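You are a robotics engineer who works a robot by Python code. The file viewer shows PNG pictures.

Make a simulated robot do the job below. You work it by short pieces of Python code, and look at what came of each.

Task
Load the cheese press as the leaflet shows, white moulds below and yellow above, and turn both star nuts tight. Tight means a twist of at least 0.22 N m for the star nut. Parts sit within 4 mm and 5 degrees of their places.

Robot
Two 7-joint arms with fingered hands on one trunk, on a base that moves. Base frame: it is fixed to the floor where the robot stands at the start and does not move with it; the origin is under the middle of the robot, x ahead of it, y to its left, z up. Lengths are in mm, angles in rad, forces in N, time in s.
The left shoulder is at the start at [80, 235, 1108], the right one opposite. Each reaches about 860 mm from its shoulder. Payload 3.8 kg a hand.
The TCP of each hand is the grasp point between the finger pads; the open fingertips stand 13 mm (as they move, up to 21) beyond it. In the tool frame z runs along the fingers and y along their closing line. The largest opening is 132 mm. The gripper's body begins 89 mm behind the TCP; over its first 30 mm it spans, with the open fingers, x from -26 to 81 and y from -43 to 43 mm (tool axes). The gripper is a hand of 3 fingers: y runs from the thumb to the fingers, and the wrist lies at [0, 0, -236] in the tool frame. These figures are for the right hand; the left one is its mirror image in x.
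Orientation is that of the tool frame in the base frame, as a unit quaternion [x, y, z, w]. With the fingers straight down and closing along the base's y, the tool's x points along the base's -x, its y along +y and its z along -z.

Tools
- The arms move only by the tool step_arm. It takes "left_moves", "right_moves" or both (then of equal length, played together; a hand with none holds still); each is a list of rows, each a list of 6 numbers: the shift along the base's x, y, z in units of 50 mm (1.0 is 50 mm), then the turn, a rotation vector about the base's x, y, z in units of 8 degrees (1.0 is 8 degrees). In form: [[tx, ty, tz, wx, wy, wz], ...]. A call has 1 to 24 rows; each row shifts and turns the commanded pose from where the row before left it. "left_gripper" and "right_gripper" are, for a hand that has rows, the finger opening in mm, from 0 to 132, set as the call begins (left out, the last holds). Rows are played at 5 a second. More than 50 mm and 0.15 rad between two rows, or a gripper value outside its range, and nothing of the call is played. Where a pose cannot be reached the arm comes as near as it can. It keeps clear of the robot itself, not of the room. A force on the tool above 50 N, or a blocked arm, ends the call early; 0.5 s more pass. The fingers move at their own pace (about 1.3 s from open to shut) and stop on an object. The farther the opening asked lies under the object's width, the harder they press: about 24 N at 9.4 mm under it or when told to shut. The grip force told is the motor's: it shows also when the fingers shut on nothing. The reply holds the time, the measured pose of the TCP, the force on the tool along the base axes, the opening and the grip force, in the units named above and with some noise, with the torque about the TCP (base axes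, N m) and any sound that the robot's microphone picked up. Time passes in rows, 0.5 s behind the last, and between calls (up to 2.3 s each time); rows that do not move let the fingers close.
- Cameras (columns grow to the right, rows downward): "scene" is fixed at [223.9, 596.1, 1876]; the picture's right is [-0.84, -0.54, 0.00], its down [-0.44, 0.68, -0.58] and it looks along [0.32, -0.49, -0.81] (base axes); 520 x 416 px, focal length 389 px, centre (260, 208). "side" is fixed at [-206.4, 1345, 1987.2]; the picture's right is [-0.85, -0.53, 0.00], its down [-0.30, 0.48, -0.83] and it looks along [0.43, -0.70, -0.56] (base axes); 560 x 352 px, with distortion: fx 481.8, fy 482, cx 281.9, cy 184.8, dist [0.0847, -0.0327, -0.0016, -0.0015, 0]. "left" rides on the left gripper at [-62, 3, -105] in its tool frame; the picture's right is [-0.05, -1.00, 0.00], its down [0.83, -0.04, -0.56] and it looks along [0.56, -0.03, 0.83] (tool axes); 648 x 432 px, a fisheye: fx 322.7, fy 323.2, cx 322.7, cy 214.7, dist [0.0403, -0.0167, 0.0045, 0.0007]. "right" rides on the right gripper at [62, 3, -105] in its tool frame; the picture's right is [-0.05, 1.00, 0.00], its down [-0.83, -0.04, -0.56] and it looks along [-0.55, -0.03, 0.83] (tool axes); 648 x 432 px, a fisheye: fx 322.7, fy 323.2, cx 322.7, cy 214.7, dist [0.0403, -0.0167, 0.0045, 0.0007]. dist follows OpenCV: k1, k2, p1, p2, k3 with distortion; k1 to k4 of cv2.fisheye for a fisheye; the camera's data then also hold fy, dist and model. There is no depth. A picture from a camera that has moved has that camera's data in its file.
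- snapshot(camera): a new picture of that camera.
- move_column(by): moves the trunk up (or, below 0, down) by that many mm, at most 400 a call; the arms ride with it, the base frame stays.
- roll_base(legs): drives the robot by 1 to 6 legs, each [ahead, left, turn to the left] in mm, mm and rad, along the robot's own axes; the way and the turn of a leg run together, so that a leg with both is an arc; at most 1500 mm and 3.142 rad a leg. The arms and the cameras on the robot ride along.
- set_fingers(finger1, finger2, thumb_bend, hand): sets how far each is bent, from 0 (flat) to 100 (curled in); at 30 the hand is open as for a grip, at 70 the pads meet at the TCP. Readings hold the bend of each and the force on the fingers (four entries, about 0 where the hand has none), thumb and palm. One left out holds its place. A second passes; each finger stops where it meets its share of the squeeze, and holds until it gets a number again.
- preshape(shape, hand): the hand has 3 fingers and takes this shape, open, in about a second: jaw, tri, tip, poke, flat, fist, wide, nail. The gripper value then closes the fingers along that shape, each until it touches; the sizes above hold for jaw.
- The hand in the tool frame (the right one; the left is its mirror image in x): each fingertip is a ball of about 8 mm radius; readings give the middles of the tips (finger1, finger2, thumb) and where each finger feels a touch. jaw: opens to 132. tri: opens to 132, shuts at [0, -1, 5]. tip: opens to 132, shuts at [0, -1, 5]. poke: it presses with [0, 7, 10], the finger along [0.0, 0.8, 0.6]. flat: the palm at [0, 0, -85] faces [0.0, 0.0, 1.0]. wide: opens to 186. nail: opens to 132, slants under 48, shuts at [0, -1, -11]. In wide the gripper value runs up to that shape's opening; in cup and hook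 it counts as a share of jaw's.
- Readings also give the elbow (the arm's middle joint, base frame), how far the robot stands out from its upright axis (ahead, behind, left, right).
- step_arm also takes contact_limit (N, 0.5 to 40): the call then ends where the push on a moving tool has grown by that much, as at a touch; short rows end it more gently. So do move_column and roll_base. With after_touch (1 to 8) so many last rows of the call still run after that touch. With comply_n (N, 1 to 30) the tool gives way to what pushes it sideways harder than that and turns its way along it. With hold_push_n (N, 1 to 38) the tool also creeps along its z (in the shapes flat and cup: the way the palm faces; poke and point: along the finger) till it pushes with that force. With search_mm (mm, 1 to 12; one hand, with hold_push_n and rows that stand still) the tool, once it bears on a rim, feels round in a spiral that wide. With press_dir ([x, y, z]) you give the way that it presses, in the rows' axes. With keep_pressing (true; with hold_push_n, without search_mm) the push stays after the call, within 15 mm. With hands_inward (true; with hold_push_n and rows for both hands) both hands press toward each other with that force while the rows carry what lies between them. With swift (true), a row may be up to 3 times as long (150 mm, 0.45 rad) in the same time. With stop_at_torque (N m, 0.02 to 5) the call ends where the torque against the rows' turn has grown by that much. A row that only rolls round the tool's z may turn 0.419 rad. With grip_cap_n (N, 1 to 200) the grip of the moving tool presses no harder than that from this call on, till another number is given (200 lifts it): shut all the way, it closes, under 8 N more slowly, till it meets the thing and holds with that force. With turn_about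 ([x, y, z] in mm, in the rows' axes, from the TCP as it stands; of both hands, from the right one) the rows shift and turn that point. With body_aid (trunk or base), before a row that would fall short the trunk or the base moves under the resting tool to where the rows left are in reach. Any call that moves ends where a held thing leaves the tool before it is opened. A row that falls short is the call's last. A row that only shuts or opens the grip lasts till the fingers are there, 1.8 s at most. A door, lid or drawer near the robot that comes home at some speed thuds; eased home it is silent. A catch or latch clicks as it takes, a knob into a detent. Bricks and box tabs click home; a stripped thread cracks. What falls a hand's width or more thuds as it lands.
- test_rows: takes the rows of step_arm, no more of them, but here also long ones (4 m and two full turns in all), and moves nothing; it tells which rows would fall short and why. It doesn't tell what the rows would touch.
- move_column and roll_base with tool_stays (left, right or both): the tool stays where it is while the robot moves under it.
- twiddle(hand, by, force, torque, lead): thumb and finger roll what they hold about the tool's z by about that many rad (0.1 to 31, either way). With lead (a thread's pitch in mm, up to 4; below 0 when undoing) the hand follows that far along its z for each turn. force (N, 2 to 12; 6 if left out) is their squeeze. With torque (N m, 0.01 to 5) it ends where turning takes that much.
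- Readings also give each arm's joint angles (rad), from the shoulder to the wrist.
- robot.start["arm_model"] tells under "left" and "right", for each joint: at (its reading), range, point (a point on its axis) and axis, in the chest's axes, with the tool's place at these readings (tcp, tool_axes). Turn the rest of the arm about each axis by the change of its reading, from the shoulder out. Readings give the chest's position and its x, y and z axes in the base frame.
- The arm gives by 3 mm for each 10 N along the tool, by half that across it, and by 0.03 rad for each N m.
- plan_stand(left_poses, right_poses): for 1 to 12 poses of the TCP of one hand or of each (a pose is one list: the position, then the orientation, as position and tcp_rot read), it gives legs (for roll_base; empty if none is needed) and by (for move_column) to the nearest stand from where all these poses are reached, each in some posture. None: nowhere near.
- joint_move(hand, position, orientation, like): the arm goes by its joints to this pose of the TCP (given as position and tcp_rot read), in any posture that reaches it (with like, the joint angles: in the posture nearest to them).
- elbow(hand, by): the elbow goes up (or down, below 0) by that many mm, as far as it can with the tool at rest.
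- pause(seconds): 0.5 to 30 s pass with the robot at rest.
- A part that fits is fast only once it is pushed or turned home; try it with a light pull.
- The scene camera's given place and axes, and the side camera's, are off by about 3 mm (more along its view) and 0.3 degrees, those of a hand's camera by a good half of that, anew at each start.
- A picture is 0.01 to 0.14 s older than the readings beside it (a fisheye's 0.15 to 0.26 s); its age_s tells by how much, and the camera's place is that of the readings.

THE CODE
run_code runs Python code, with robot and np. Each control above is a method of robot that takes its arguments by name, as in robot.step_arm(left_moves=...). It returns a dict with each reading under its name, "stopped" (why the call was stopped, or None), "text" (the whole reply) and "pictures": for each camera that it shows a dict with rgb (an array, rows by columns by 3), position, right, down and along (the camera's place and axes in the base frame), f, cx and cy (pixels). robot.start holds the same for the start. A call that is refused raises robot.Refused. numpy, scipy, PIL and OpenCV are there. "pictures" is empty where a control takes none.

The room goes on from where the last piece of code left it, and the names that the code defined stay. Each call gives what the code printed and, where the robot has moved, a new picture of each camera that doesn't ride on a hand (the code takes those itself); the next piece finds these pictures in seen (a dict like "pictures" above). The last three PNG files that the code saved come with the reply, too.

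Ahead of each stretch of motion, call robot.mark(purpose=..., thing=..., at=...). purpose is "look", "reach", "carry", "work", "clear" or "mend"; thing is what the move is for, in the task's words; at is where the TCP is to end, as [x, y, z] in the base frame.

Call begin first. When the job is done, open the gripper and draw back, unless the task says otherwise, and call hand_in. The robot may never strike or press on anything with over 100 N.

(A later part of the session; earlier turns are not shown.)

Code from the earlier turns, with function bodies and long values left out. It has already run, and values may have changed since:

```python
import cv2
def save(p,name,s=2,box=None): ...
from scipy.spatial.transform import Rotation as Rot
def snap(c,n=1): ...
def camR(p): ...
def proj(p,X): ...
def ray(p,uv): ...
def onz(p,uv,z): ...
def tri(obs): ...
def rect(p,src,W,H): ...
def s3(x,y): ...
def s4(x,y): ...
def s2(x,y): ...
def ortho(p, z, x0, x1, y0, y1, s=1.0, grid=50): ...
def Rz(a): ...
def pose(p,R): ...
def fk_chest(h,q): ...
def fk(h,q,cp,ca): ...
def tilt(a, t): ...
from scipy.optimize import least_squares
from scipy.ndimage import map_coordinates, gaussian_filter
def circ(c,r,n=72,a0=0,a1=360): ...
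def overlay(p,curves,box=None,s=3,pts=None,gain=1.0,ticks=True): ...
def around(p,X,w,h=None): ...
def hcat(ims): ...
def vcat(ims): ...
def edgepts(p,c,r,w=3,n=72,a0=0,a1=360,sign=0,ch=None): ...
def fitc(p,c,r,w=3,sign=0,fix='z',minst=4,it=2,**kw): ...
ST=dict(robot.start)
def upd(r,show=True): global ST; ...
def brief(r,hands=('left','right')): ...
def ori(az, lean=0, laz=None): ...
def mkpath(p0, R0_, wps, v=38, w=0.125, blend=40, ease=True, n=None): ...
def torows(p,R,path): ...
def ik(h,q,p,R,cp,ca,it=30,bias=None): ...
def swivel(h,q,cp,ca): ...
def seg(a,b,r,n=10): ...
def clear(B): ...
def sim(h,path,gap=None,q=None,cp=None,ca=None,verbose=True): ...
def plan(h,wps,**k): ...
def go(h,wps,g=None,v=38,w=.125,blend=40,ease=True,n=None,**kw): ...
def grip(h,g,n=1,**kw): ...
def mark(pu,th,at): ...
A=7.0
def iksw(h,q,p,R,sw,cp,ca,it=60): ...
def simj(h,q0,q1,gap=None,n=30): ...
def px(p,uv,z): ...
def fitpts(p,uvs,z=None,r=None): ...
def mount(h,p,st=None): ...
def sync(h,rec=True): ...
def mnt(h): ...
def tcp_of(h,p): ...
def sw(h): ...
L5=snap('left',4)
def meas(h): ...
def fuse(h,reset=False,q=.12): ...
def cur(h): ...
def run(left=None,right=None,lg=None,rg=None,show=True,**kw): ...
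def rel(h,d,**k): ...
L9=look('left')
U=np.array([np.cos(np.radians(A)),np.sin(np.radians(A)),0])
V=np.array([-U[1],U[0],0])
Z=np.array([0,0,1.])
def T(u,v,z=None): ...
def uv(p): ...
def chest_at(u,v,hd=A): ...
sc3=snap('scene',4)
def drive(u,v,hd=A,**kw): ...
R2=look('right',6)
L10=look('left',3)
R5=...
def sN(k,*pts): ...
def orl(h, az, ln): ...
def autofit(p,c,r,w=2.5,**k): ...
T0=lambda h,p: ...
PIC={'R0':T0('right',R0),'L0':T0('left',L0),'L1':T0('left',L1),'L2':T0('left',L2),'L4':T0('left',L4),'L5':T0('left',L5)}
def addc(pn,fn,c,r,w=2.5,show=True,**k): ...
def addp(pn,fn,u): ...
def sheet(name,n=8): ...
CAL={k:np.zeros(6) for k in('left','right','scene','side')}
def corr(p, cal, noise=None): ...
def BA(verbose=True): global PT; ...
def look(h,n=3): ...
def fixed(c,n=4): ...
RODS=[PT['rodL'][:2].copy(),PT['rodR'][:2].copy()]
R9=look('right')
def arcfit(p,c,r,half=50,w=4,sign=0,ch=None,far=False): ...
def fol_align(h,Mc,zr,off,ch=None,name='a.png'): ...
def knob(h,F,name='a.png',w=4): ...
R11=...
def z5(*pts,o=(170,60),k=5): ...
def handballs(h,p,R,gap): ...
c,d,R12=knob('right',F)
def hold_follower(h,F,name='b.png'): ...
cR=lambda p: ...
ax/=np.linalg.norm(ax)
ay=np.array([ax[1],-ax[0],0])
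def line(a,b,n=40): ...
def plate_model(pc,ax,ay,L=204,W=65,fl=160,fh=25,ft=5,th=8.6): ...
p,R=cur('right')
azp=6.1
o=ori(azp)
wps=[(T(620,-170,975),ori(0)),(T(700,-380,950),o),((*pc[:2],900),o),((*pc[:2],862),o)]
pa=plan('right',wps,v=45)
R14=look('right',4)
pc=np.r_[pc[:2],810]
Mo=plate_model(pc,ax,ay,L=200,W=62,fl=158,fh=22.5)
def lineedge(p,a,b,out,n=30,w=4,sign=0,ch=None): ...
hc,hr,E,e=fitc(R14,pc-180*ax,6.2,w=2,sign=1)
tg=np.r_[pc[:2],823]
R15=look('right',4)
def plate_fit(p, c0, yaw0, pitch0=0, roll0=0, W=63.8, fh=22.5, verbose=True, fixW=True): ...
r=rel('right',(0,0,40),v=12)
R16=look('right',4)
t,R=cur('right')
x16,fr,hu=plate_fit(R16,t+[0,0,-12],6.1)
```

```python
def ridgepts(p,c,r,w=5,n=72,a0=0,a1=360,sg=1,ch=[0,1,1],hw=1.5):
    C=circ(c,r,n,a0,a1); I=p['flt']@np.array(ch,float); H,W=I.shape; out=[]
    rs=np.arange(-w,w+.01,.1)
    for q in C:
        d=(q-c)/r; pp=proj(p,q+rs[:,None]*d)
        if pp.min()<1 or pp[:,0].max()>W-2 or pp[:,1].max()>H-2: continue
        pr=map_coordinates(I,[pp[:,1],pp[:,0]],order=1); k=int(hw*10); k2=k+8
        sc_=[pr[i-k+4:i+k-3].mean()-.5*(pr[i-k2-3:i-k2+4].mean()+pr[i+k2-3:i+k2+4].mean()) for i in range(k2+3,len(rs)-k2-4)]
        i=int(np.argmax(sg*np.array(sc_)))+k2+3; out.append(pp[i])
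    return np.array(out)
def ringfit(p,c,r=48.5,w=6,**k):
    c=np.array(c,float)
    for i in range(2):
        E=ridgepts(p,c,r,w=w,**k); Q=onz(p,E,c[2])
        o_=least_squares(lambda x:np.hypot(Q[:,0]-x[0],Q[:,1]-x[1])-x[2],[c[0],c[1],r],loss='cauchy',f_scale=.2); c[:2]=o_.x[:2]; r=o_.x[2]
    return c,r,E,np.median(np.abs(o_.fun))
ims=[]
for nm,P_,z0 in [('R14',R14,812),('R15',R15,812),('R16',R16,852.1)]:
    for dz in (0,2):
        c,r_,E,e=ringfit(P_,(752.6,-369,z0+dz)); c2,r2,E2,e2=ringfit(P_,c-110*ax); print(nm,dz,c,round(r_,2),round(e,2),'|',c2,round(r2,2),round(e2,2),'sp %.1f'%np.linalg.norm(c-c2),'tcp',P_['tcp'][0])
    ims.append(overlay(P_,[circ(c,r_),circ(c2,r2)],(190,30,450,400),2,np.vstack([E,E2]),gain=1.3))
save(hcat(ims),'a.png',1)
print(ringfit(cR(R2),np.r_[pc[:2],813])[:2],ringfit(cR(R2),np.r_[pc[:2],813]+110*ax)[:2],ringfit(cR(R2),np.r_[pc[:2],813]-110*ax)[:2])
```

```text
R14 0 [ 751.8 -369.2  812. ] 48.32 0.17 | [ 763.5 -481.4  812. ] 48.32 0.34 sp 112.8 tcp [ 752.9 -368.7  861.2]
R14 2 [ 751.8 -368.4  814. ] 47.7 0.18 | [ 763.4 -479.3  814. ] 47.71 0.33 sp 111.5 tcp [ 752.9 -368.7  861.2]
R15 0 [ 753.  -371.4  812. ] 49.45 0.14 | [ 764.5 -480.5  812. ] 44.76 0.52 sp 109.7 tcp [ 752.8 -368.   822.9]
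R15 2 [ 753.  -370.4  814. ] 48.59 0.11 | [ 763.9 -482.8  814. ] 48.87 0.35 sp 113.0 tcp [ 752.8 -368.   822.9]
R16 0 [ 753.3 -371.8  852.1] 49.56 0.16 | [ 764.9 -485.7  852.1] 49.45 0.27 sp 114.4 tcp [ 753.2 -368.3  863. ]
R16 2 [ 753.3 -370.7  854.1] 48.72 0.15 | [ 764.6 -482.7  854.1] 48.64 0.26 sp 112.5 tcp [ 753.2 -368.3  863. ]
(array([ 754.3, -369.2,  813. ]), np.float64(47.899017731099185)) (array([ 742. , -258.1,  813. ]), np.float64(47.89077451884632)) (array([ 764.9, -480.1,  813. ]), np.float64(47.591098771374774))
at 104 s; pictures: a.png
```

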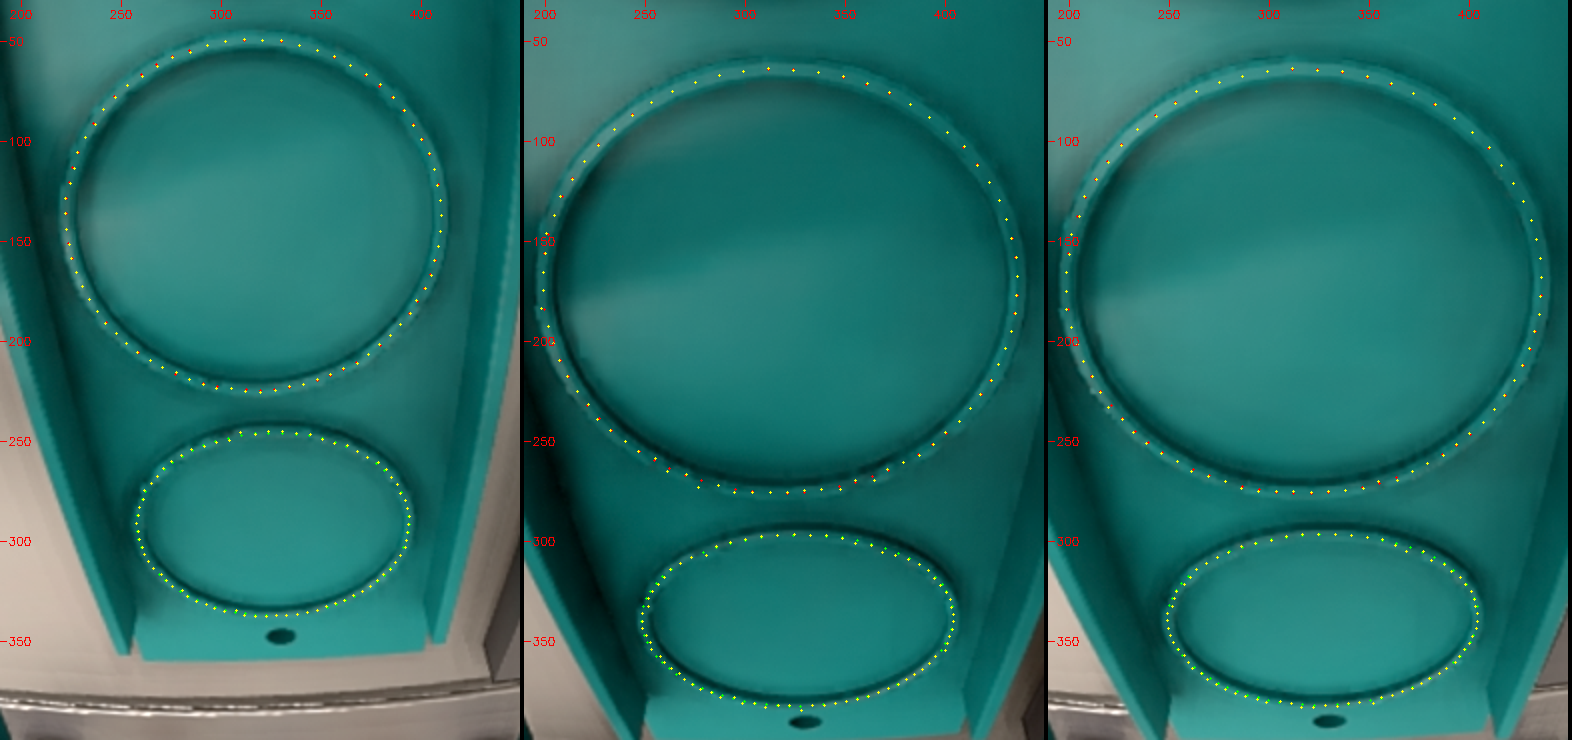

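```python
def edgedir(p,u0,v0,v1,z,w=2.5,sign=0,out=1,ch=None):
    E=lineedge(p,T(u0,v0,z),T(u0,v1,z),U*out,60,w=w,sign=sign,ch=ch); Q=np.array([uv(q) for q in onz(p,E,z)])
    o_=least_squares(lambda x:Q[:,0]-x[0]-x[1]*(Q[:,1]+114),[u0,0],loss='cauchy',f_scale=.3)
    return round(o_.x[0],1),round(A-np.degrees(o_.x[1]),2),round(np.median(np.abs(o_.fun)),2)
for nm,P_ in [('R2',cR(R2)),('R0',corr(PIC['R0'],CAL['right'])),('L0',PIC['L0']),('sc3',corr(sc3,CAL['scene']))]:
    v0,v1={'R2':(-310,20),'R0':(-310,75),'L0':(-240,75),'sc3':(-310,75)}[nm]
    print(nm,'near',edgedir(P_,451,v0,v1,828,sign=-1,out=-1),'far',edgedir(P_,571,v0,v1,828,sign=-1) if nm!='L0' else '')
P_=cR(R2)
for s in(-1,1):
    E=lineedge(P_,pc-195*ax+s*63.8*ay,pc+195*ax+s*63.8*ay,s*ay,60,w=2,sign=1,ch=[1,-.3,0]) if s<0 else lineedge(P_,pc-150*ax+s*63.8*ay+23*Z,pc+150*ax+s*63.8*ay+23*Z,s*ay,60,w=2,sign=1,ch=[1,-.3,0])
    Q=onz(P_,E,800 if s<0 else 833)-pc; k=np.polyfit(Q@ax,Q@ay,1); print('plate in R2',6.085-np.degrees(k[0]),k[1])
def rodlat(p,xy,z0,z1,w=4):
    d=np.r_[xy-p['position'][:2],0]; d/=np.linalg.norm(d); n=np.array([-d[1],d[0],0]); o=[]
    for s in(-1,1):
        E=lineedge(p,np.r_[xy,z0]+s*5*n,np.r_[xy,z1]+s*5*n,s*n,20,w=w); D=ray(p,E); k=((np.r_[xy,0]-p['position'])@d)/(D@d)
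        o.append(np.median((p['position']+D*k[:,None]-np.r_[xy,0])@n))
    return 'n',n[:2].round(2).tolist(),'off %.1f dia %.1f'%((o[0]+o[1])/2,o[1]-o[0])
L5c=dict(L5); L5c['position']=L5['position']+[2.1,-.4,0]
print('L5',rodlat(L5c,RODS[0],840,900)); print('L9',rodlat(L9,RODS[0],900,950)); print('L4',rodlat(PIC['L4'],RODS[0],950,975))
print('R5',rodlat(cR(R5),RODS[1],905,950)); print('R9',rodlat(R9,RODS[1],900,1000)); print('R2',rodlat(cR(R2),RODS[1],850,1020,w=2)); print('R11',rodlat(R11,RODS[0],835,880,w=5))
```

```text
R2 near (np.float64(452.4), np.float64(7.13), np.float64(0.22)) far (np.float64(569.9), np.float64(7.2), np.float64(0.28))
R0 near (np.float64(450.8), np.float64(7.14), np.float64(0.37)) far (np.float64(570.8), np.float64(7.06), np.float64(0.41))
L0 near (np.float64(453.7), np.float64(7.17), np.float64(0.13)) far 
sc3 near (np.float64(452.0), np.float64(7.33), np.float64(0.32)) far (np.float64(570.4), np.float64(7.25), np.float64(0.58))
plate in R2 6.0299930468263625 -64.29121195562217
plate in R2 6.086349354435569 62.19509087236426
L5 ('n', [-0.99, -0.14], 'off 0.9 dia 9.8')
L9 ('n', [-0.99, -0.17], 'off 0.9 dia 10.3')
L4 ('n', [-0.78, 0.62], 'off -1.8 dia 9.9')
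R5 ('n', [1.0, 0.08], 'off 0.6 dia 10.1')
R9 ('n', [1.0, 0.09], 'off 1.5 dia 9.9')
R2 ('n', [-0.97, 0.24], 'off -0.6 dia 9.9')
R11 ('n', [-0.97, -0.25], 'off -0.3 dia 10.4')
at 104 s; pictures: none, as the robot has not moved
```

```python
def orthoT(p,z,u0,u1,v0,v1,s=6,grid=10,gain=1):
    us=np.arange(u1,u0,-1/s); vs=np.arange(v1,v0,-1/s); Uu,Vv=np.meshgrid(us,vs,indexing='ij')
    X=Uu.ravel()[:,None]*U+Vv.ravel()[:,None]*V+z*Z; q=proj(p,X).astype(np.float32)
    im=cv2.remap(p['rgb'],q[:,0].reshape(Uu.shape),q[:,1].reshape(Uu.shape),cv2.INTER_CUBIC); im=np.ascontiguousarray(np.clip(255*(im/255.)**(1/gain),0,255).astype(np.uint8))
    for gu in np.arange(np.ceil(u0/grid)*grid,u1,grid):
        r=int(round((u1-gu)*s)); cv2.putText(im,str(int(gu)),(2,r+4),0,.38,(255,0,0),1)
        for gv in np.arange(np.ceil(v0/grid)*grid,v1,grid): cv2.drawMarker(im,(int(round((v1-gv)*s)),r),(255,0,0),cv2.MARKER_CROSS,5,1)
    for gv in np.arange(np.ceil(v0/grid)*grid,v1,grid): cv2.putText(im,str(int(gv)),(int((v1-gv)*s)-12,12),0,.38,(255,0,0),1)
    return im
R0c=corr(PIC['R0'],CAL['right'])
save(vcat([hcat([orthoT(cR(R2),828,490,535,-325,-255,7),orthoT(R0c,828,490,535,-325,-255,7),orthoT(R12,828,440,485,-345,-275,7)]),
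 hcat([orthoT(R11,828,490,535,30,100,7),orthoT(R0c,828,490,535,30,100,7),orthoT(PIC['L0'],828,440,485,50,120,7)]),
 hcat([orthoT(cR(R2),1086,490,535,-325,-265,7),orthoT(corr(sc3,CAL['scene']),1086,490,535,-325,-265,7),orthoT(corr(sc3,CAL['scene']),1086,490,535,35,95,7)])]),'a.png',1)
```

```text
at 104 s; pictures: a.png
```

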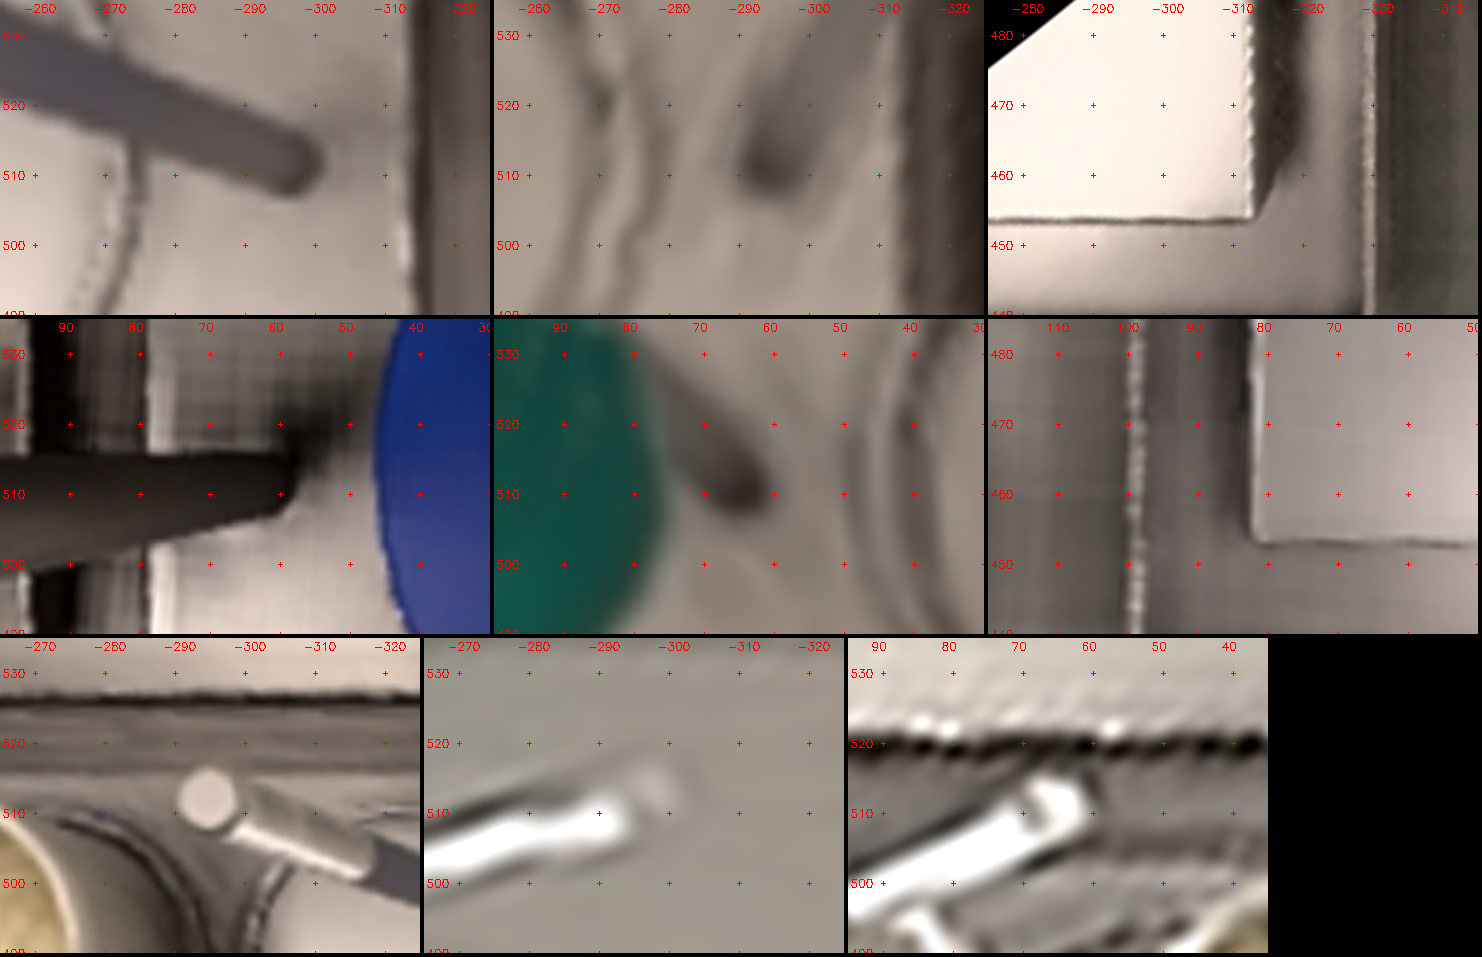

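```python
PC=T(511.8,-115.8,0); PAZ=7.15; RTOP=1088
pax=Rz(PAZ).apply([0,1,0]); pay=Rz(PAZ).apply([1,0,0])
RODS=[(PC+179.9*pax)[:2],(PC-179.9*pax)[:2]]
p,R=cur('right'); o=Rz(PAZ-5.97)*R; off=np.array([.1,-1.1,0]); tg=PC-off
wps=[(p+60*Z,R),(T(690,-260,1090),o),(T(660,-125,1140),o),(tg+1140*Z,o),(tg+1117*Z,o)]
pa=plan('right',wps,v=34,blend=35); q=sim('right',pa); sim('right',mkpath(tg+1117*Z,o,[(tg+927*Z,o)]),q=q)
print(np.array([np.r_[uv(a),a[2]] for a,b in pa]).round())
tx=robot.test_rows(right_moves=torows(p,R,pa+[(tg+z*Z,o) for z in(1050,990,927)]))['text']; print(tx)
```

```text
right rows 20 err 0.0 hand {'rodL': 156, 'rodR': 95, 'leaf': 238} arm {'rodL': 278, 'rodR': 162, 'leaf': 395} elbow [ 522. -350. 1343.] swivel 130 maxreach 599 q [2.79, 0.38, -1.54, 1.35, 2.38, -1.54, 1.51]
right rows 7 err 0.0 hand {'rodL': 88, 'rodR': 123, 'leaf': 245} arm {'rodL': 151, 'rodR': 90, 'leaf': 396} elbow [ 562. -324. 1278.] swivel 132 maxreach 513 q [2.6, 0.28, -1.73, 1.63, 2.16, -1.12, 1.68]
[[ 703. -457.  882.]
 [ 702. -454.  914.]
 [ 701. -437.  940.]
 [ 700. -411.  962.]
 [ 698. -385.  984.]
 [ 696. -359. 1006.]
 [ 695. -333. 1028.]
 [ 693. -307. 1050.]
 [ 691. -281. 1072.]
 [ 688. -253. 1091.]
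 [ 682. -223. 1104.]
 [ 675. -191. 1115.]
 [ 668. -160. 1127.]
 [ 655. -135. 1136.]
 [ 630. -123. 1140.]
 [ 596. -121. 1140.]
 [ 562. -118. 1140.]
 [ 528. -116. 1140.]
 [ 512. -115. 1129.]
 [ 512. -115. 1117.]]
every row is in reach
right fingertips at the last pose, as now bent (base frame): [[589.0, -31.0, 922.0], [592.0, -55.0, 922.0], [450.0, -61.0, 923.0]]
at 104 s; pictures: scene, side
```

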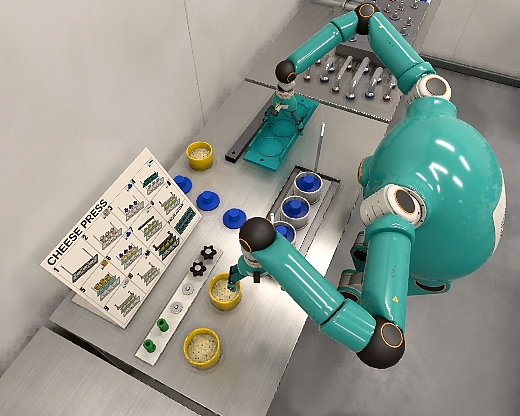

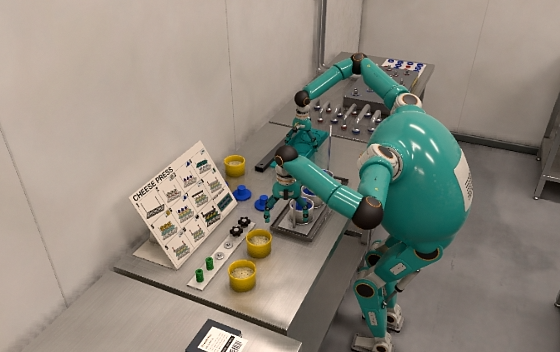

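```python
wps=[(p+70*Z,R),(T(668,-370,1070),o),(T(625,-270,1143),o),(tg+1141*Z,o),(tg+1117*Z,o)]
pa=plan('right',wps,v=34,blend=30); q=sim('right',pa)
print(np.array([np.r_[uv(a),a[2]] for a,b in pa]).round()[5:])
r=go('right',wps,v=34,blend=30)
R17=look('right',4); t,R=cur('right')
x17,fr,hu=plate_fit(R17,t+[0.1,-1.1,-10.5],7.15)
print('ring',ringfit(R17,t+[0,-1,-6.5])[:2],'target',PC)
sc4=fixed('scene',8); sd4=fixed('side',8)
c,a,b,n=fr; zt=t[2]-10.5
H=[circ((*RODS[0],zt),6.2,16),circ((*RODS[1],zt),6.2,16)]
Mo=plate_model(PC+zt*Z,pax,pay,L=200,W=63.8,fl=158,fh=22.5)
save(vcat([hcat([overlay(sc4,Mo,around(sc4,np.r_[RODS[i],zt],30),8) for i in(0,1)]),hcat([overlay(sd4,Mo,around(sd4,np.r_[RODS[i],zt],30),8) for i in(0,1)])]),'a.png',1)
save(overlay(R17,Mo,s=2,gain=1.2),'b.png',1)
```

```text
right rows 19 err 0.0 hand {'rodL': 156, 'rodR': 48, 'leaf': 334} arm {'rodL': 278, 'rodR': 209, 'leaf': 470} elbow [ 518. -350. 1347.] swivel 132 maxreach 528 q [2.81, 0.38, -1.57, 1.35, 2.41, -1.52, 1.5]
[[ 679. -398. 1026.]
 [ 672. -380. 1053.]
 [ 664. -360. 1076.]
 [ 653. -335. 1095.]
 [ 642. -310. 1114.]
 [ 631. -285. 1132.]
 [ 616. -259. 1142.]
 [ 598. -232. 1143.]
 [ 578. -206. 1142.]
 [ 559. -179. 1142.]
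 [ 539. -153. 1141.]
 [ 520. -126. 1141.]
 [ 512. -115. 1129.]
 [ 512. -115. 1117.]]
t 108.6 stopped: None
  right [521.1, -51.7, 1117.8] z [0.003, 0.0, -1.0] yaz 7.1 F [-0.7, -0.2, -6.7] M [-0.01, -0.03, 0.0] gap 124.1 g 21.6 elb [539.8, -349.1, 1323.9] q [2.7, 0.38, -1.4, 1.36, 2.26, -1.61, 1.59]
  >> right_touch: [[12.1, 63.8, -2.5], [-10.7, 63.3, -1.3], [-0.3, -65.6, -11.0]]
  >> right joints allow a turn about the tool's z of: [1.571, -4.712]
  est right [ 521.6  -51.7 1117.1] swivel 121 reach 519
plate [522.03, -55.93, 1106.2, 7.05, 0.42, 0.31, 63.8] res 0.31 holeR [ 544.1 -234.6 1104.9] holeL [ 500.   122.7 1107.5]
ring (array([ 521.7,  -52.6, 1110.6]), np.float64(47.569849843140815)) target [522.1 -52.6   0. ]
at 109 s; pictures: scene, side, a.png, b.png
```

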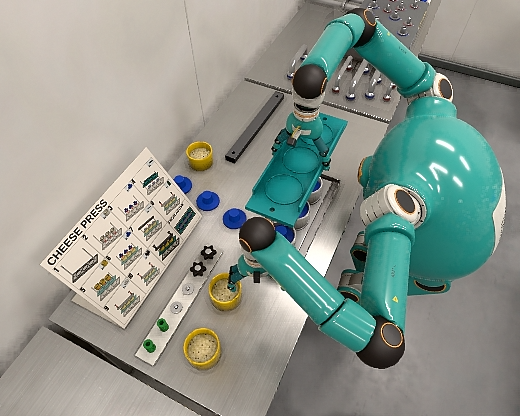

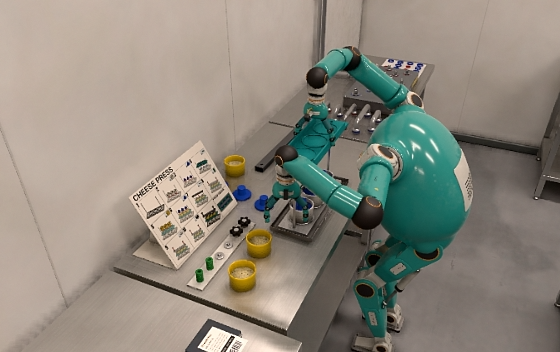

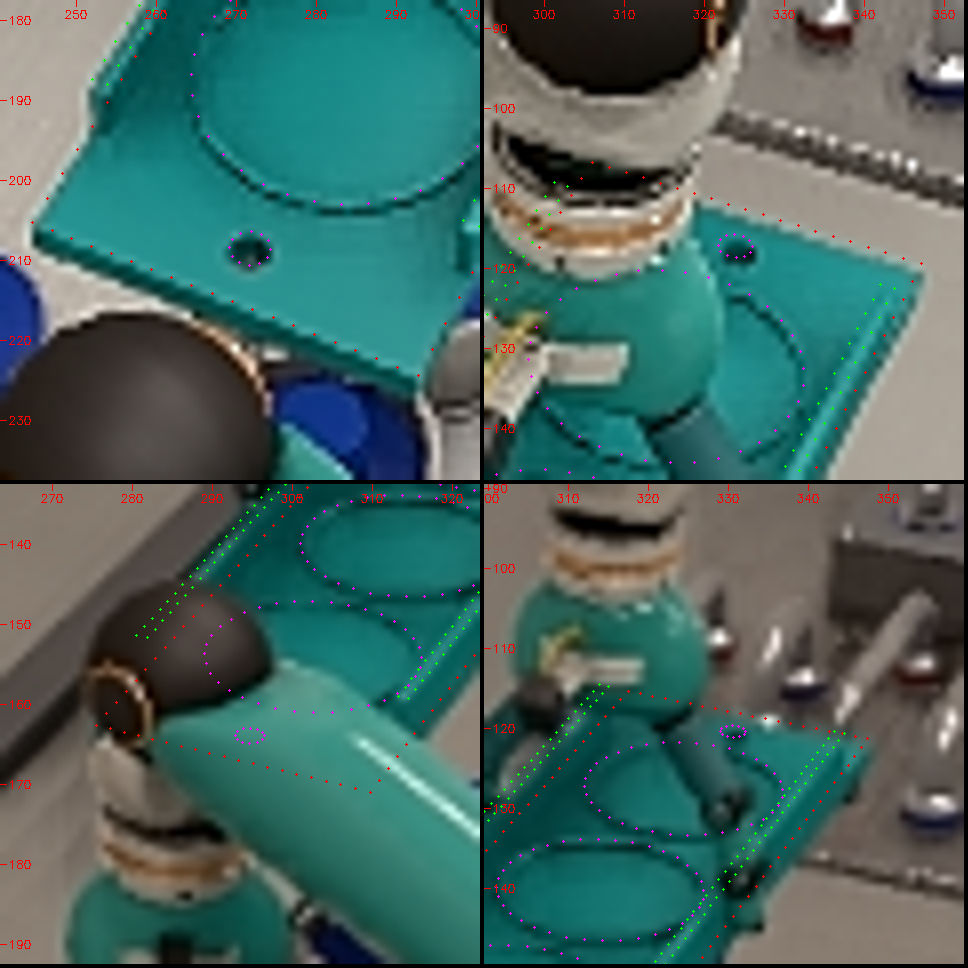

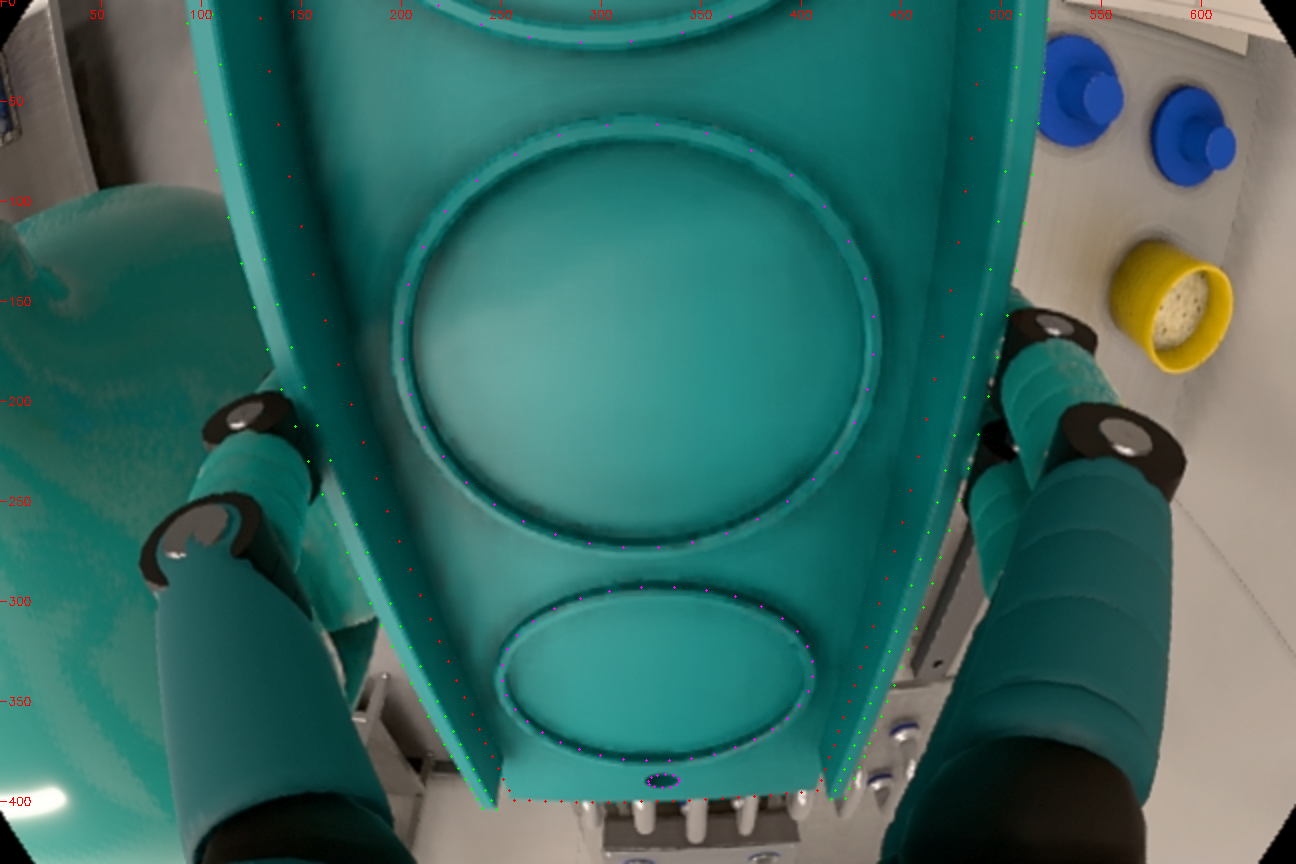

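```python
p,R=cur('right')
r=go('right',[(p+[.3,0,-3],R),(p+[.3,0,-28],R)],v=3,ease=False,blend=1,contact_limit=2)
R18=look('right',4); t,R=cur('right'); print(t)
sc4=fixed('scene',6); zt=t[2]-10.5
Mo=plate_model(PC+zt*Z,pax,pay,L=200,W=63.8,fl=158,fh=22.5)
save(hcat([overlay(sc4,Mo[2:],around(sc4,np.r_[RODS[i],zt],30),8) for i in(0,1)]+[overlay(R18,Mo[2:],(290,360,370,420),8)]),'a.png',1)
```

```text
t 111.0 stopped: None
  right [521.9, -51.4, 1089.1] z [0.0, 0.0, -1.0] yaz 7.2 F [0.6, 0.1, -6.3] M [0.01, -0.01, 0.0] gap 124.0 g 21.8 elb [550.2, -350.4, 1313.0] q [2.66, 0.37, -1.42, 1.42, 2.23, -1.55, 1.62]
  >> right_touch: [[12.2, 63.2, -1.4], [-10.4, 63.3, -1.3], [-0.1, -65.2, -11.4]]
  >> right joints allow a turn about the tool's z of: [1.571, -4.712]
  est right [ 521.8  -51.4 1089. ] swivel 120 reach 509
[ 521.8  -51.4 1089. ]
at 111 s; pictures: scene, side, a.png
```

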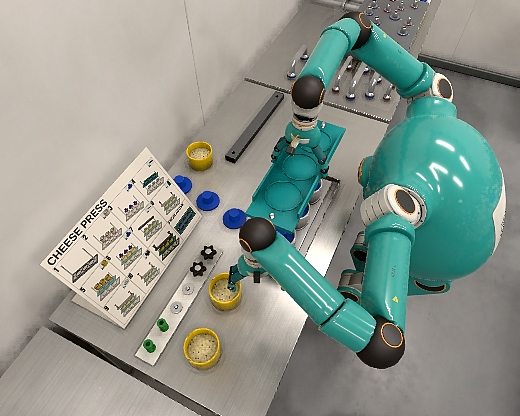

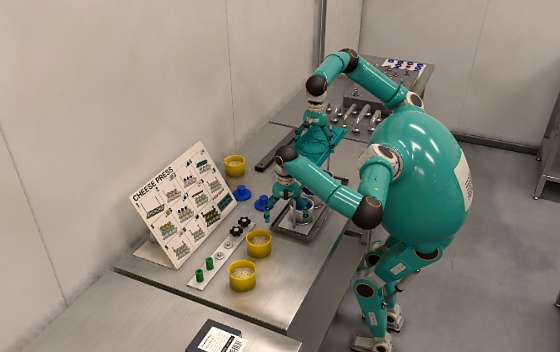

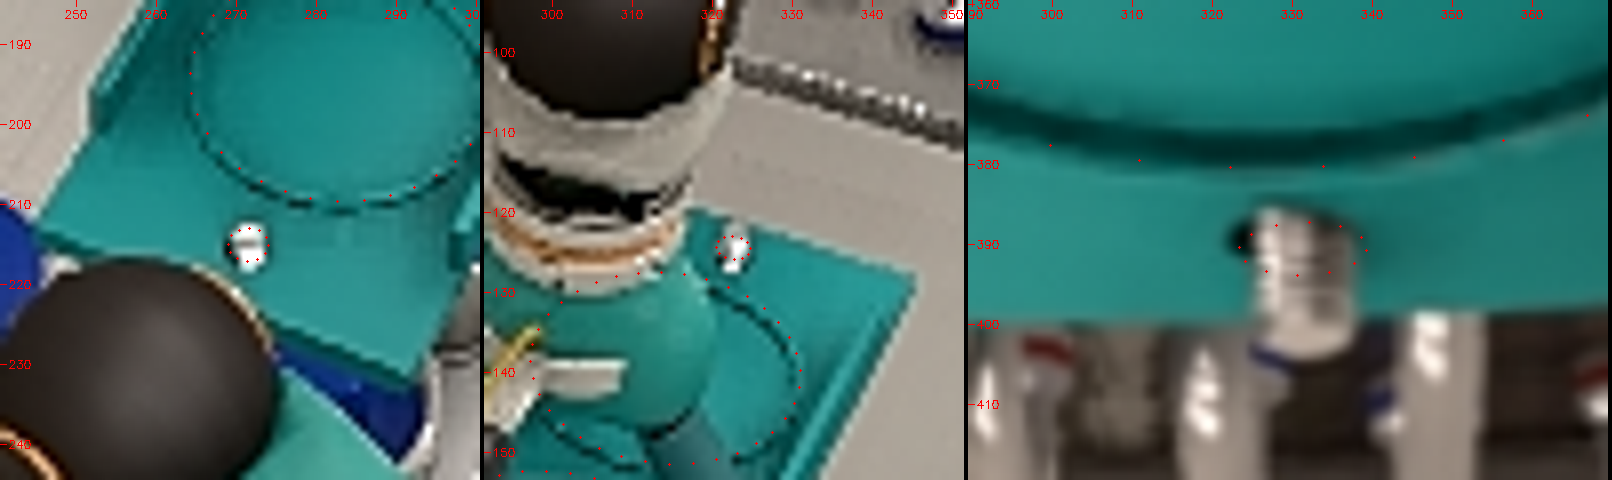

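```python
p,R=cur('right'); R2_=Rz(.25)*R; q_=p+.4*U
r=go('right',[(q_-12*Z,R2_),(np.r_[q_[:2],944],R2_)],v=14,blend=2)
if not r['stopped']:
    r=rel('right',(0,0,-24),v=5,ease=False,contact_limit=7)
R19=look('right',3); t,R=cur('right')
save(overlay(R19,[],s=2,gain=1.2),'a.png',1)
```

```text
t 113.8 stopped: None
  right [523.6, -53.0, 944.1] z [-0.004, 0.001, -1.0] yaz 7.5 F [-0.1, 0.1, -7.1] M [-0.01, -0.03, -0.06] gap 123.9 g 21.8 elb [582.8, -335.5, 1251.9] q [2.48, 0.31, -1.57, 1.63, 2.04, -1.27, 1.74]
  >> right_touch: [[11.7, 63.1, -1.6], [-11.2, 62.9, -0.9], [0.0, -65.5, -11.3]]
  >> right joints allow a turn about the tool's z of: [1.571, -4.712]
  est right [522.4 -51.9 943.8] swivel 120 reach 468
t 115.3 stopped: stopped in row 5 (right hand): the force on the tool changed by as much as was asked; the commanded pose now lies on the row's line, as far along as the tool got
  right [522.1, -52.1, 930.5] z [-0.001, -0.002, -1.0] yaz 7.7 F [0.5, -0.1, -5.0] M [-0.02, -0.02, 0.01] gap 123.5 g 21.8 elb [585.1, -332.0, 1249.5] q [2.47, 0.3, -1.58, 1.64, 2.01, -1.26, 1.75]
  >> right_touch: [[12.2, 62.9, -0.7], [-10.7, 63.0, -1.3], [0.1, -64.5, -11.0]]
  >> right joints allow a turn about the tool's z of: [1.745, -4.712]
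  >> stopped in row 5 (right hand): the force on the tool changed by as much as was asked; the commanded pose now lies on the row's line, as far along as the tool got
  est right [522.5 -52.6 930.3] swivel 120 reach 467
at 115 s; pictures: scene, side, a.png
```

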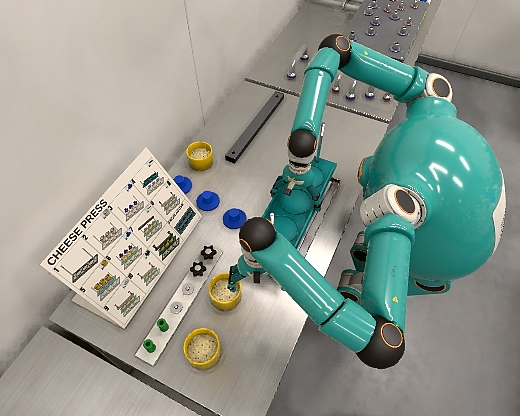

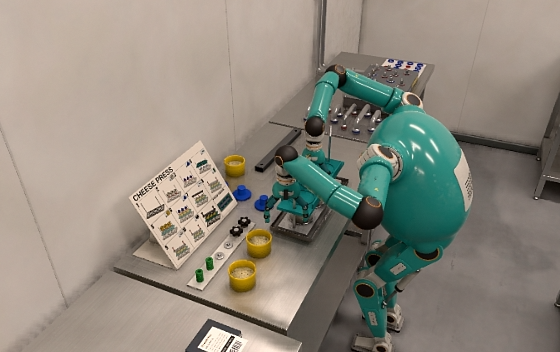

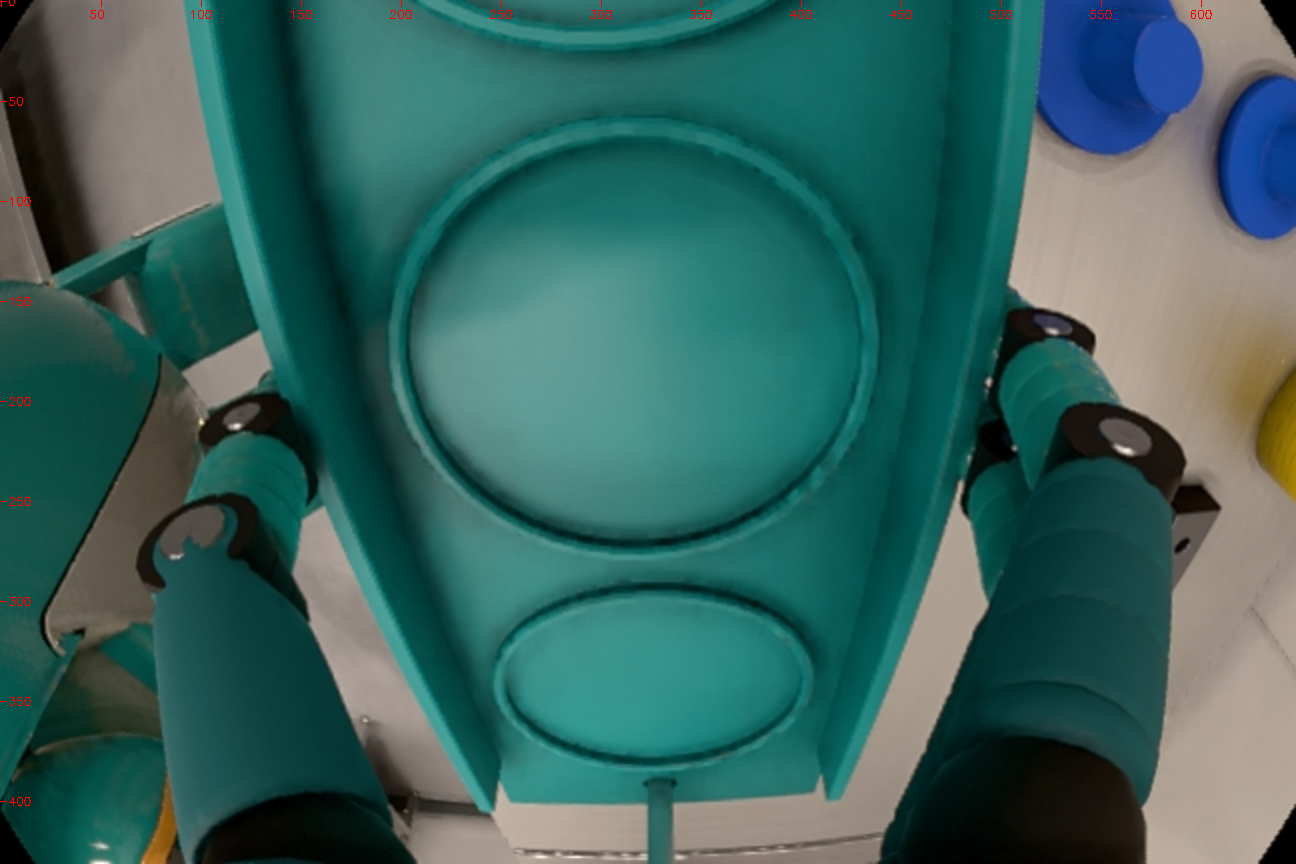

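```python
YC=[.5,.5,-1]
scc=corr(sc3,CAL['scene'])
Y1=np.array([556.,272.5]); Y2=np.array([511.5,433.]); Y3=np.array([942.5,-102.])
print('Y3 R17',fitc(R17,(*px(R17,s2(1187,317),862.5)[:2],862.5),45.5,w=1.5)[:2])
print('Y1 L10',fitpts(L10,sN(2,(266,90),(285,160),(330,203),(385,214),(445,192),(488,140),(500,80),(280,25)),862.5))
PZ=919.5; SY=[(PC+111*pax)[:2],PC[:2],(PC-111*pax)[:2]]
cp,ca=np.array(ST['chest position']),ST['chest axes']
p,R=cur('left'); o=ori(A); print(uv(p),sw('left'))
def chain(h,q,p,R,legs,gap=100):
    for nm,wps in legs:
        pa=mkpath(p,R,wps,v=45); print(nm,end=': '); q=sim(h,pa,q=q,gap=gap); p,R=pa[-1]
    return q,p,R
o3g=orl('left',85,-30); o3p=orl('left',A,-30)
legs=[('toY1',[((*Y1,930),o),((*Y1,842),o)]),
 ('Y1->L',[((*Y1,900),o),(T(630,130,1010),o),(T(620,-5,1015),o),((*SY[0],1010),o),((*SY[0],963),o)]),
 ('->Y2',[((*SY[0],1025),o),(T(625,0,1020),o),(T(640,170,1000),o),((*Y2,930),o),((*Y2,842),o)]),
 ('Y2->M',[((*Y2,900),o),(T(635,170,1010),o),(T(620,-40,1020),o),((*SY[1],1015),o),((*SY[1],963),o)]),
 ('->Y3',[((*SY[1],1030),o),(T(720,-170,1010),None),((*Y3,930),o3g),((*Y3,842),o3g)]),
 ('Y3->R',[((*Y3,910),o3g),(T(720,-200,1020),None),((*SY[2],1020),o3p),((*SY[2],963),o3p)])]
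for s_ in(None,105,120):
    q=ST['left_joint angles'] if s_ is None else iksw('left',ST['left_joint angles'],p,R,s_,cp,ca); print('---',s_,fk('left',q,cp,ca)[2][3])
    chain('left',q,p,R,legs)
```

```text
Y3 R17 (array([946.5, -99.8, 862.5]), np.float64(45.94364689960898))
Y1 L10 (array([557.9, 272.3,  46.4]), np.float64(0.8564513588053444))
[477.8 207.9] (np.float64(82.19859100316903), np.float64(350.7170836370696))
--- None [ 163.2  295.7 1143.8]
toY1: left rows 7 err 0.0 hand {'rodL': 58, 'rodR': 414, 'leaf': 139} arm {'rodL': 110, 'rodR': 307, 'leaf': 276} elbow [ 280.  304. 1189.] swivel 114 maxreach 409 q [2.29, 1.9, -2.19, 1.9, -1.41, 1.18, -2.8]
Y1->L: left rows 13 err 0.0 hand {'rodL': 12, 'rodR': 201, 'leaf': 146} arm {'rodL': 81, 'rodR': 269, 'leaf': 288} elbow [ 318.  286. 1231.] swivel 104 maxreach 423 q [2.6, 1.75, -1.95, 2.44, -1.21, 1.43, -2.05]
->Y2: left rows 16 err 44.1 hand {'rodL': 26, 'rodR': 201, 'leaf': 164} arm {'rodL': 101, 'rodR': 279, 'leaf': 311} elbow [ 203.  305. 1094.] swivel 87 maxreach 469 q [2.97, 2.31, -2.57, 1.71, -1.76, 1.53, -3.0]
Y2->M: left rows 17 err 39.7 hand {'rodL': 34, 'rodR': 90, 'leaf': 170} arm {'rodL': 141, 'rodR': 170, 'leaf': 319} elbow [ 401.  185. 1334.] swivel 128 maxreach 467 q [2.89, 1.24, -2.22, 2.41, -1.05, 1.05, -1.82]
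->Y3: left rows 17 err 0.0 hand {'rodL': 126, 'rodR': 90, 'leaf': 118} arm {'rodL': 95, 'rodR': 183, 'leaf': 176} elbow [ 578.    8. 1184.] swivel 149 maxreach 571 q [2.27, 0.47, -2.35, 1.01, -0.99, 0.55, -0.95]
Y3->R: left rows 15 err 0.0 hand {'rodL': 147, 'rodR': 44, 'leaf': 121} arm {'rodL': 99, 'rodR': 161, 'leaf': 183} elbow [ 421.  205. 1297.] swivel 122 maxreach 569 q [2.68, 1.29, -2.09, 2.44, -1.07, 0.57, -1.82]
--- 105 [ 149.9  266.4 1232.7]
toY1: left rows 7 err 0.0 hand {'rodL': 58, 'rodR': 414, 'leaf': 139} arm {'rodL': 110, 'rodR': 309, 'leaf': 276} elbow [ 277.  306. 1182.] swivel 114 maxreach 406 q [1.49, 1.91, -1.36, 1.91, -1.38, 1.2, -2.8]
Y1->L: left rows 13 err 0.0 hand {'rodL': 12, 'rodR': 201, 'leaf': 146} arm {'rodL': 73, 'rodR': 269, 'leaf': 288} elbow [ 329.  297. 1191.] swivel 96 maxreach 424 q [1.81, 1.74, -1.06, 2.44, -1.2, 1.56, -2.0]
->Y2: left rows 16 err 44.1 hand {'rodL': 26, 'rodR': 201, 'leaf': 164} arm {'rodL': 92, 'rodR': 279, 'leaf': 311} elbow [ 203.  305. 1094.] swivel 87 maxreach 469 q [2.97, 2.31, -2.57, 1.71, -1.76, 1.53, -3.0]
Y2->M: left rows 17 err 39.7 hand {'rodL': 34, 'rodR': 90, 'leaf': 170} arm {'rodL': 141, 'rodR': 170, 'leaf': 319} elbow [ 401.  185. 1334.] swivel 128 maxreach 467 q [2.89, 1.24, -2.22, 2.41, -1.05, 1.05, -1.82]
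->Y3: left rows 17 err 0.0 hand {'rodL': 126, 'rodR': 90, 'leaf': 118} arm {'rodL': 95, 'rodR': 183, 'leaf': 176} elbow [ 578.    8. 1184.] swivel 149 maxreach 571 q [2.27, 0.47, -2.35, 1.01, -0.99, 0.55, -0.95]
Y3->R: left rows 15 err 0.0 hand {'rodL': 147, 'rodR': 44, 'leaf': 121} arm {'rodL': 99, 'rodR': 161, 'leaf': 183} elbow [ 421.  205. 1297.] swivel 122 maxreach 569 q [2.68, 1.29, -2.09, 2.44, -1.07, 0.57, -1.82]
--- 120 [ 157.6  235.2 1286.4]
toY1: left rows 7 err 0.0 hand {'rodL': 58, 'rodR': 414, 'leaf': 139} arm {'rodL': 110, 'rodR': 314, 'leaf': 276} elbow [ 276.  307. 1178.] swivel 114 maxreach 410 q [1.05, 1.9, -0.91, 1.9, -1.37, 1.21, -2.79]
Y1->L: left rows 13 err 0.0 hand {'rodL': 12, 'rodR': 201, 'leaf': 146} arm {'rodL': 64, 'rodR': 269, 'leaf': 288} elbow [ 342.  302. 1155.] swivel 89 maxreach 427 q [1.41, 1.66, -0.58, 2.42, -1.21, 1.68, -1.95]
->Y2: left rows 16 err 44.1 hand {'rodL': 26, 'rodR': 201, 'leaf': 164} arm {'rodL': 71, 'rodR': 279, 'leaf': 311} elbow [ 203.  305. 1094.] swivel 87 maxreach 467 q [2.97, 2.31, -2.57, 1.71, -1.76, 1.53, -3.0]
Y2->M: left rows 17 err 39.7 hand {'rodL': 34, 'rodR': 90, 'leaf': 170} arm {'rodL': 141, 'rodR': 170, 'leaf': 319} elbow [ 401.  185. 1334.] swivel 128 maxreach 467 q [2.89, 1.24, -2.22, 2.41, -1.05, 1.05, -1.82]
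->Y3: left rows 17 err 0.0 hand {'rodL': 126, 'rodR': 90, 'leaf': 118} arm {'rodL': 95, 'rodR': 183, 'leaf': 176} elbow [ 578.    8. 1184.] swivel 149 maxreach 571 q [2.27, 0.47, -2.35, 1.01, -0.99, 0.55, -0.95]
Y3->R: left rows 15 err 0.0 hand {'rodL': 147, 'rodR': 44, 'leaf': 121} arm {'rodL': 99, 'rodR': 161, 'leaf': 183} elbow [ 421.  205. 1297.] swivel 122 maxreach 569 q [2.68, 1.29, -2.09, 2.44, -1.07, 0.57, -1.82]
at 115 s; pictures: none, as the robot has not moved
```

```python
Y1=np.array([557.,272.3]); Y3=np.array([944.5,-101.5])
p,R=cur('left'); o1=ori(25)
for o2 in (ori(60),ori(80),orl('left',60,15)):
  legs=[('toY1',[((*Y1,930),o1),((*Y1,842),o1)]),
  ('Y1->L',[((*Y1,900),o1),(T(635,130,1010),None),(T(620,-15,1015),o),((*SY[0],1010),o),((*SY[0],963),o)]),
  ('->Y2',[((*SY[0],1025),o),(T(630,-10,1020),o),(T(640,170,1000),None),((*Y2,930),o2),((*Y2,842),o2)]),
  ('Y2->M',[((*Y2,900),o2),(T(645,170,1010),None),(T(625,-40,1020),o),((*SY[1],1015),o),((*SY[1],963),o)])]
  chain('left',ST['left_joint angles'],p,R,legs)
  pa=[]; a,b=p,R
  for nm,w_ in legs: x=mkpath(a,b,w_,v=110,w=.4,ease=False); pa+=x; a,b=x[-1]
  print(len(pa),robot.test_rows(left_moves=torows(p,R,pa[:24]))['text'][:300])
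```

```text
toY1: left rows 6 err 0.0 hand {'rodL': 60, 'rodR': 419, 'leaf': 138} arm {'rodL': 110, 'rodR': 307, 'leaf': 275} elbow [ 281.  304. 1189.] swivel 114 maxreach 409 q [2.28, 1.9, -2.19, 1.9, -1.41, 1.17, -2.49]
Y1->L: left rows 13 err 0.0 hand {'rodL': 12, 'rodR': 201, 'leaf': 144} arm {'rodL': 81, 'rodR': 269, 'leaf': 287} elbow [ 318.  286. 1230.] swivel 104 maxreach 427 q [2.59, 1.76, -1.93, 2.44, -1.21, 1.43, -2.05]
->Y2: left rows 17 err 0.0 hand {'rodL': 26, 'rodR': 201, 'leaf': 167} arm {'rodL': 100, 'rodR': 279, 'leaf': 298} elbow [ 261.  306. 1181.] swivel 119 maxreach 510 q [2.29, 1.96, -2.32, 1.42, -1.23, 1.19, -2.46]
Y2->M: left rows 17 err 0.0 hand {'rodL': 45, 'rodR': 90, 'leaf': 167} arm {'rodL': 115, 'rodR': 170, 'leaf': 310} elbow [ 419.  214. 1289.] swivel 117 maxreach 509 q [2.62, 1.33, -1.89, 2.41, -1.13, 1.22, -1.72]
21 left hand would fall short: row 8, 20, 21 (row 8: the arm would meet the other arm; short by 47.0 mm and 0.0 rad; the last pose is in reach with the trunk moved by -200.0 mm; with body_aid the robot looks for a place from which the rows are in reach)
left fingertips at the last pose, as now bent (ba
toY1: left rows 6 err 0.0 hand {'rodL': 60, 'rodR': 419, 'leaf': 138} arm {'rodL': 110, 'rodR': 307, 'leaf': 275} elbow [ 281.  304. 1189.] swivel 114 maxreach 409 q [2.28, 1.9, -2.19, 1.9, -1.41, 1.17, -2.49]
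Y1->L: left rows 13 err 0.0 hand {'rodL': 12, 'rodR': 201, 'leaf': 144} arm {'rodL': 81, 'rodR': 269, 'leaf': 287} elbow [ 318.  286. 1230.] swivel 104 maxreach 427 q [2.59, 1.76, -1.93, 2.44, -1.21, 1.43, -2.05]
->Y2: left rows 18 err 0.0 hand {'rodL': 26, 'rodR': 201, 'leaf': 168} arm {'rodL': 100, 'rodR': 279, 'leaf': 298} elbow [ 261.  306. 1180.] swivel 119 maxreach 510 q [2.3, 1.96, -2.33, 1.42, -1.23, 1.19, -2.11]
Y2->M: left rows 17 err 0.0 hand {'rodL': 47, 'rodR': 90, 'leaf': 170} arm {'rodL': 115, 'rodR': 170, 'leaf': 310} elbow [ 419.  213. 1289.] swivel 117 maxreach 509 q [2.62, 1.33, -1.9, 2.41, -1.13, 1.22, -1.73]
21 left hand would fall short: row 8, 20, 21 (row 8: the arm would meet the other arm; short by 47.0 mm and 0.0 rad; the last pose is in reach with the trunk moved by -200.0 mm; with body_aid the robot looks for a place from which the rows are in reach)
left fingertips at the last pose, as now bent (ba
toY1: left rows 6 err 0.0 hand {'rodL': 60, 'rodR': 419, 'leaf': 138} arm {'rodL': 110, 'rodR': 307, 'leaf': 275} elbow [ 281.  304. 1189.] swivel 114 maxreach 409 q [2.28, 1.9, -2.19, 1.9, -1.41, 1.17, -2.49]
Y1->L: left rows 13 err 0.0 hand {'rodL': 12, 'rodR': 201, 'leaf': 144} arm {'rodL': 81, 'rodR': 269, 'leaf': 287} elbow [ 318.  286. 1230.] swivel 104 maxreach 427 q [2.59, 1.76, -1.93, 2.44, -1.21, 1.43, -2.05]
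->Y2: left rows 17 err 0.0 hand {'rodL': 26, 'rodR': 201, 'leaf': 166} arm {'rodL': 100, 'rodR': 279, 'leaf': 252} elbow [ 309.  301. 1189.] swivel 124 maxreach 512 q [2.2, 1.8, -2.28, 1.4, -1.35, 1.31, -2.31]
Y2->M: left rows 17 err 0.0 hand {'rodL': 47, 'rodR': 90, 'leaf': 166} arm {'rodL': 115, 'rodR': 170, 'leaf': 264} elbow [ 419.  214. 1288.] swivel 117 maxreach 511 q [2.62, 1.33, -1.89, 2.41, -1.13, 1.23, -1.72]
21 left hand would fall short: row 8, 20, 21 (row 8: the arm would meet the other arm; short by 47.0 mm and 0.0 rad; the last pose is in reach with the trunk moved by -200.0 mm; with body_aid the robot looks for a place from which the rows are in reach)
left fingertips at the last pose, as now bent (ba
at 115 s; pictures: scene, side
```

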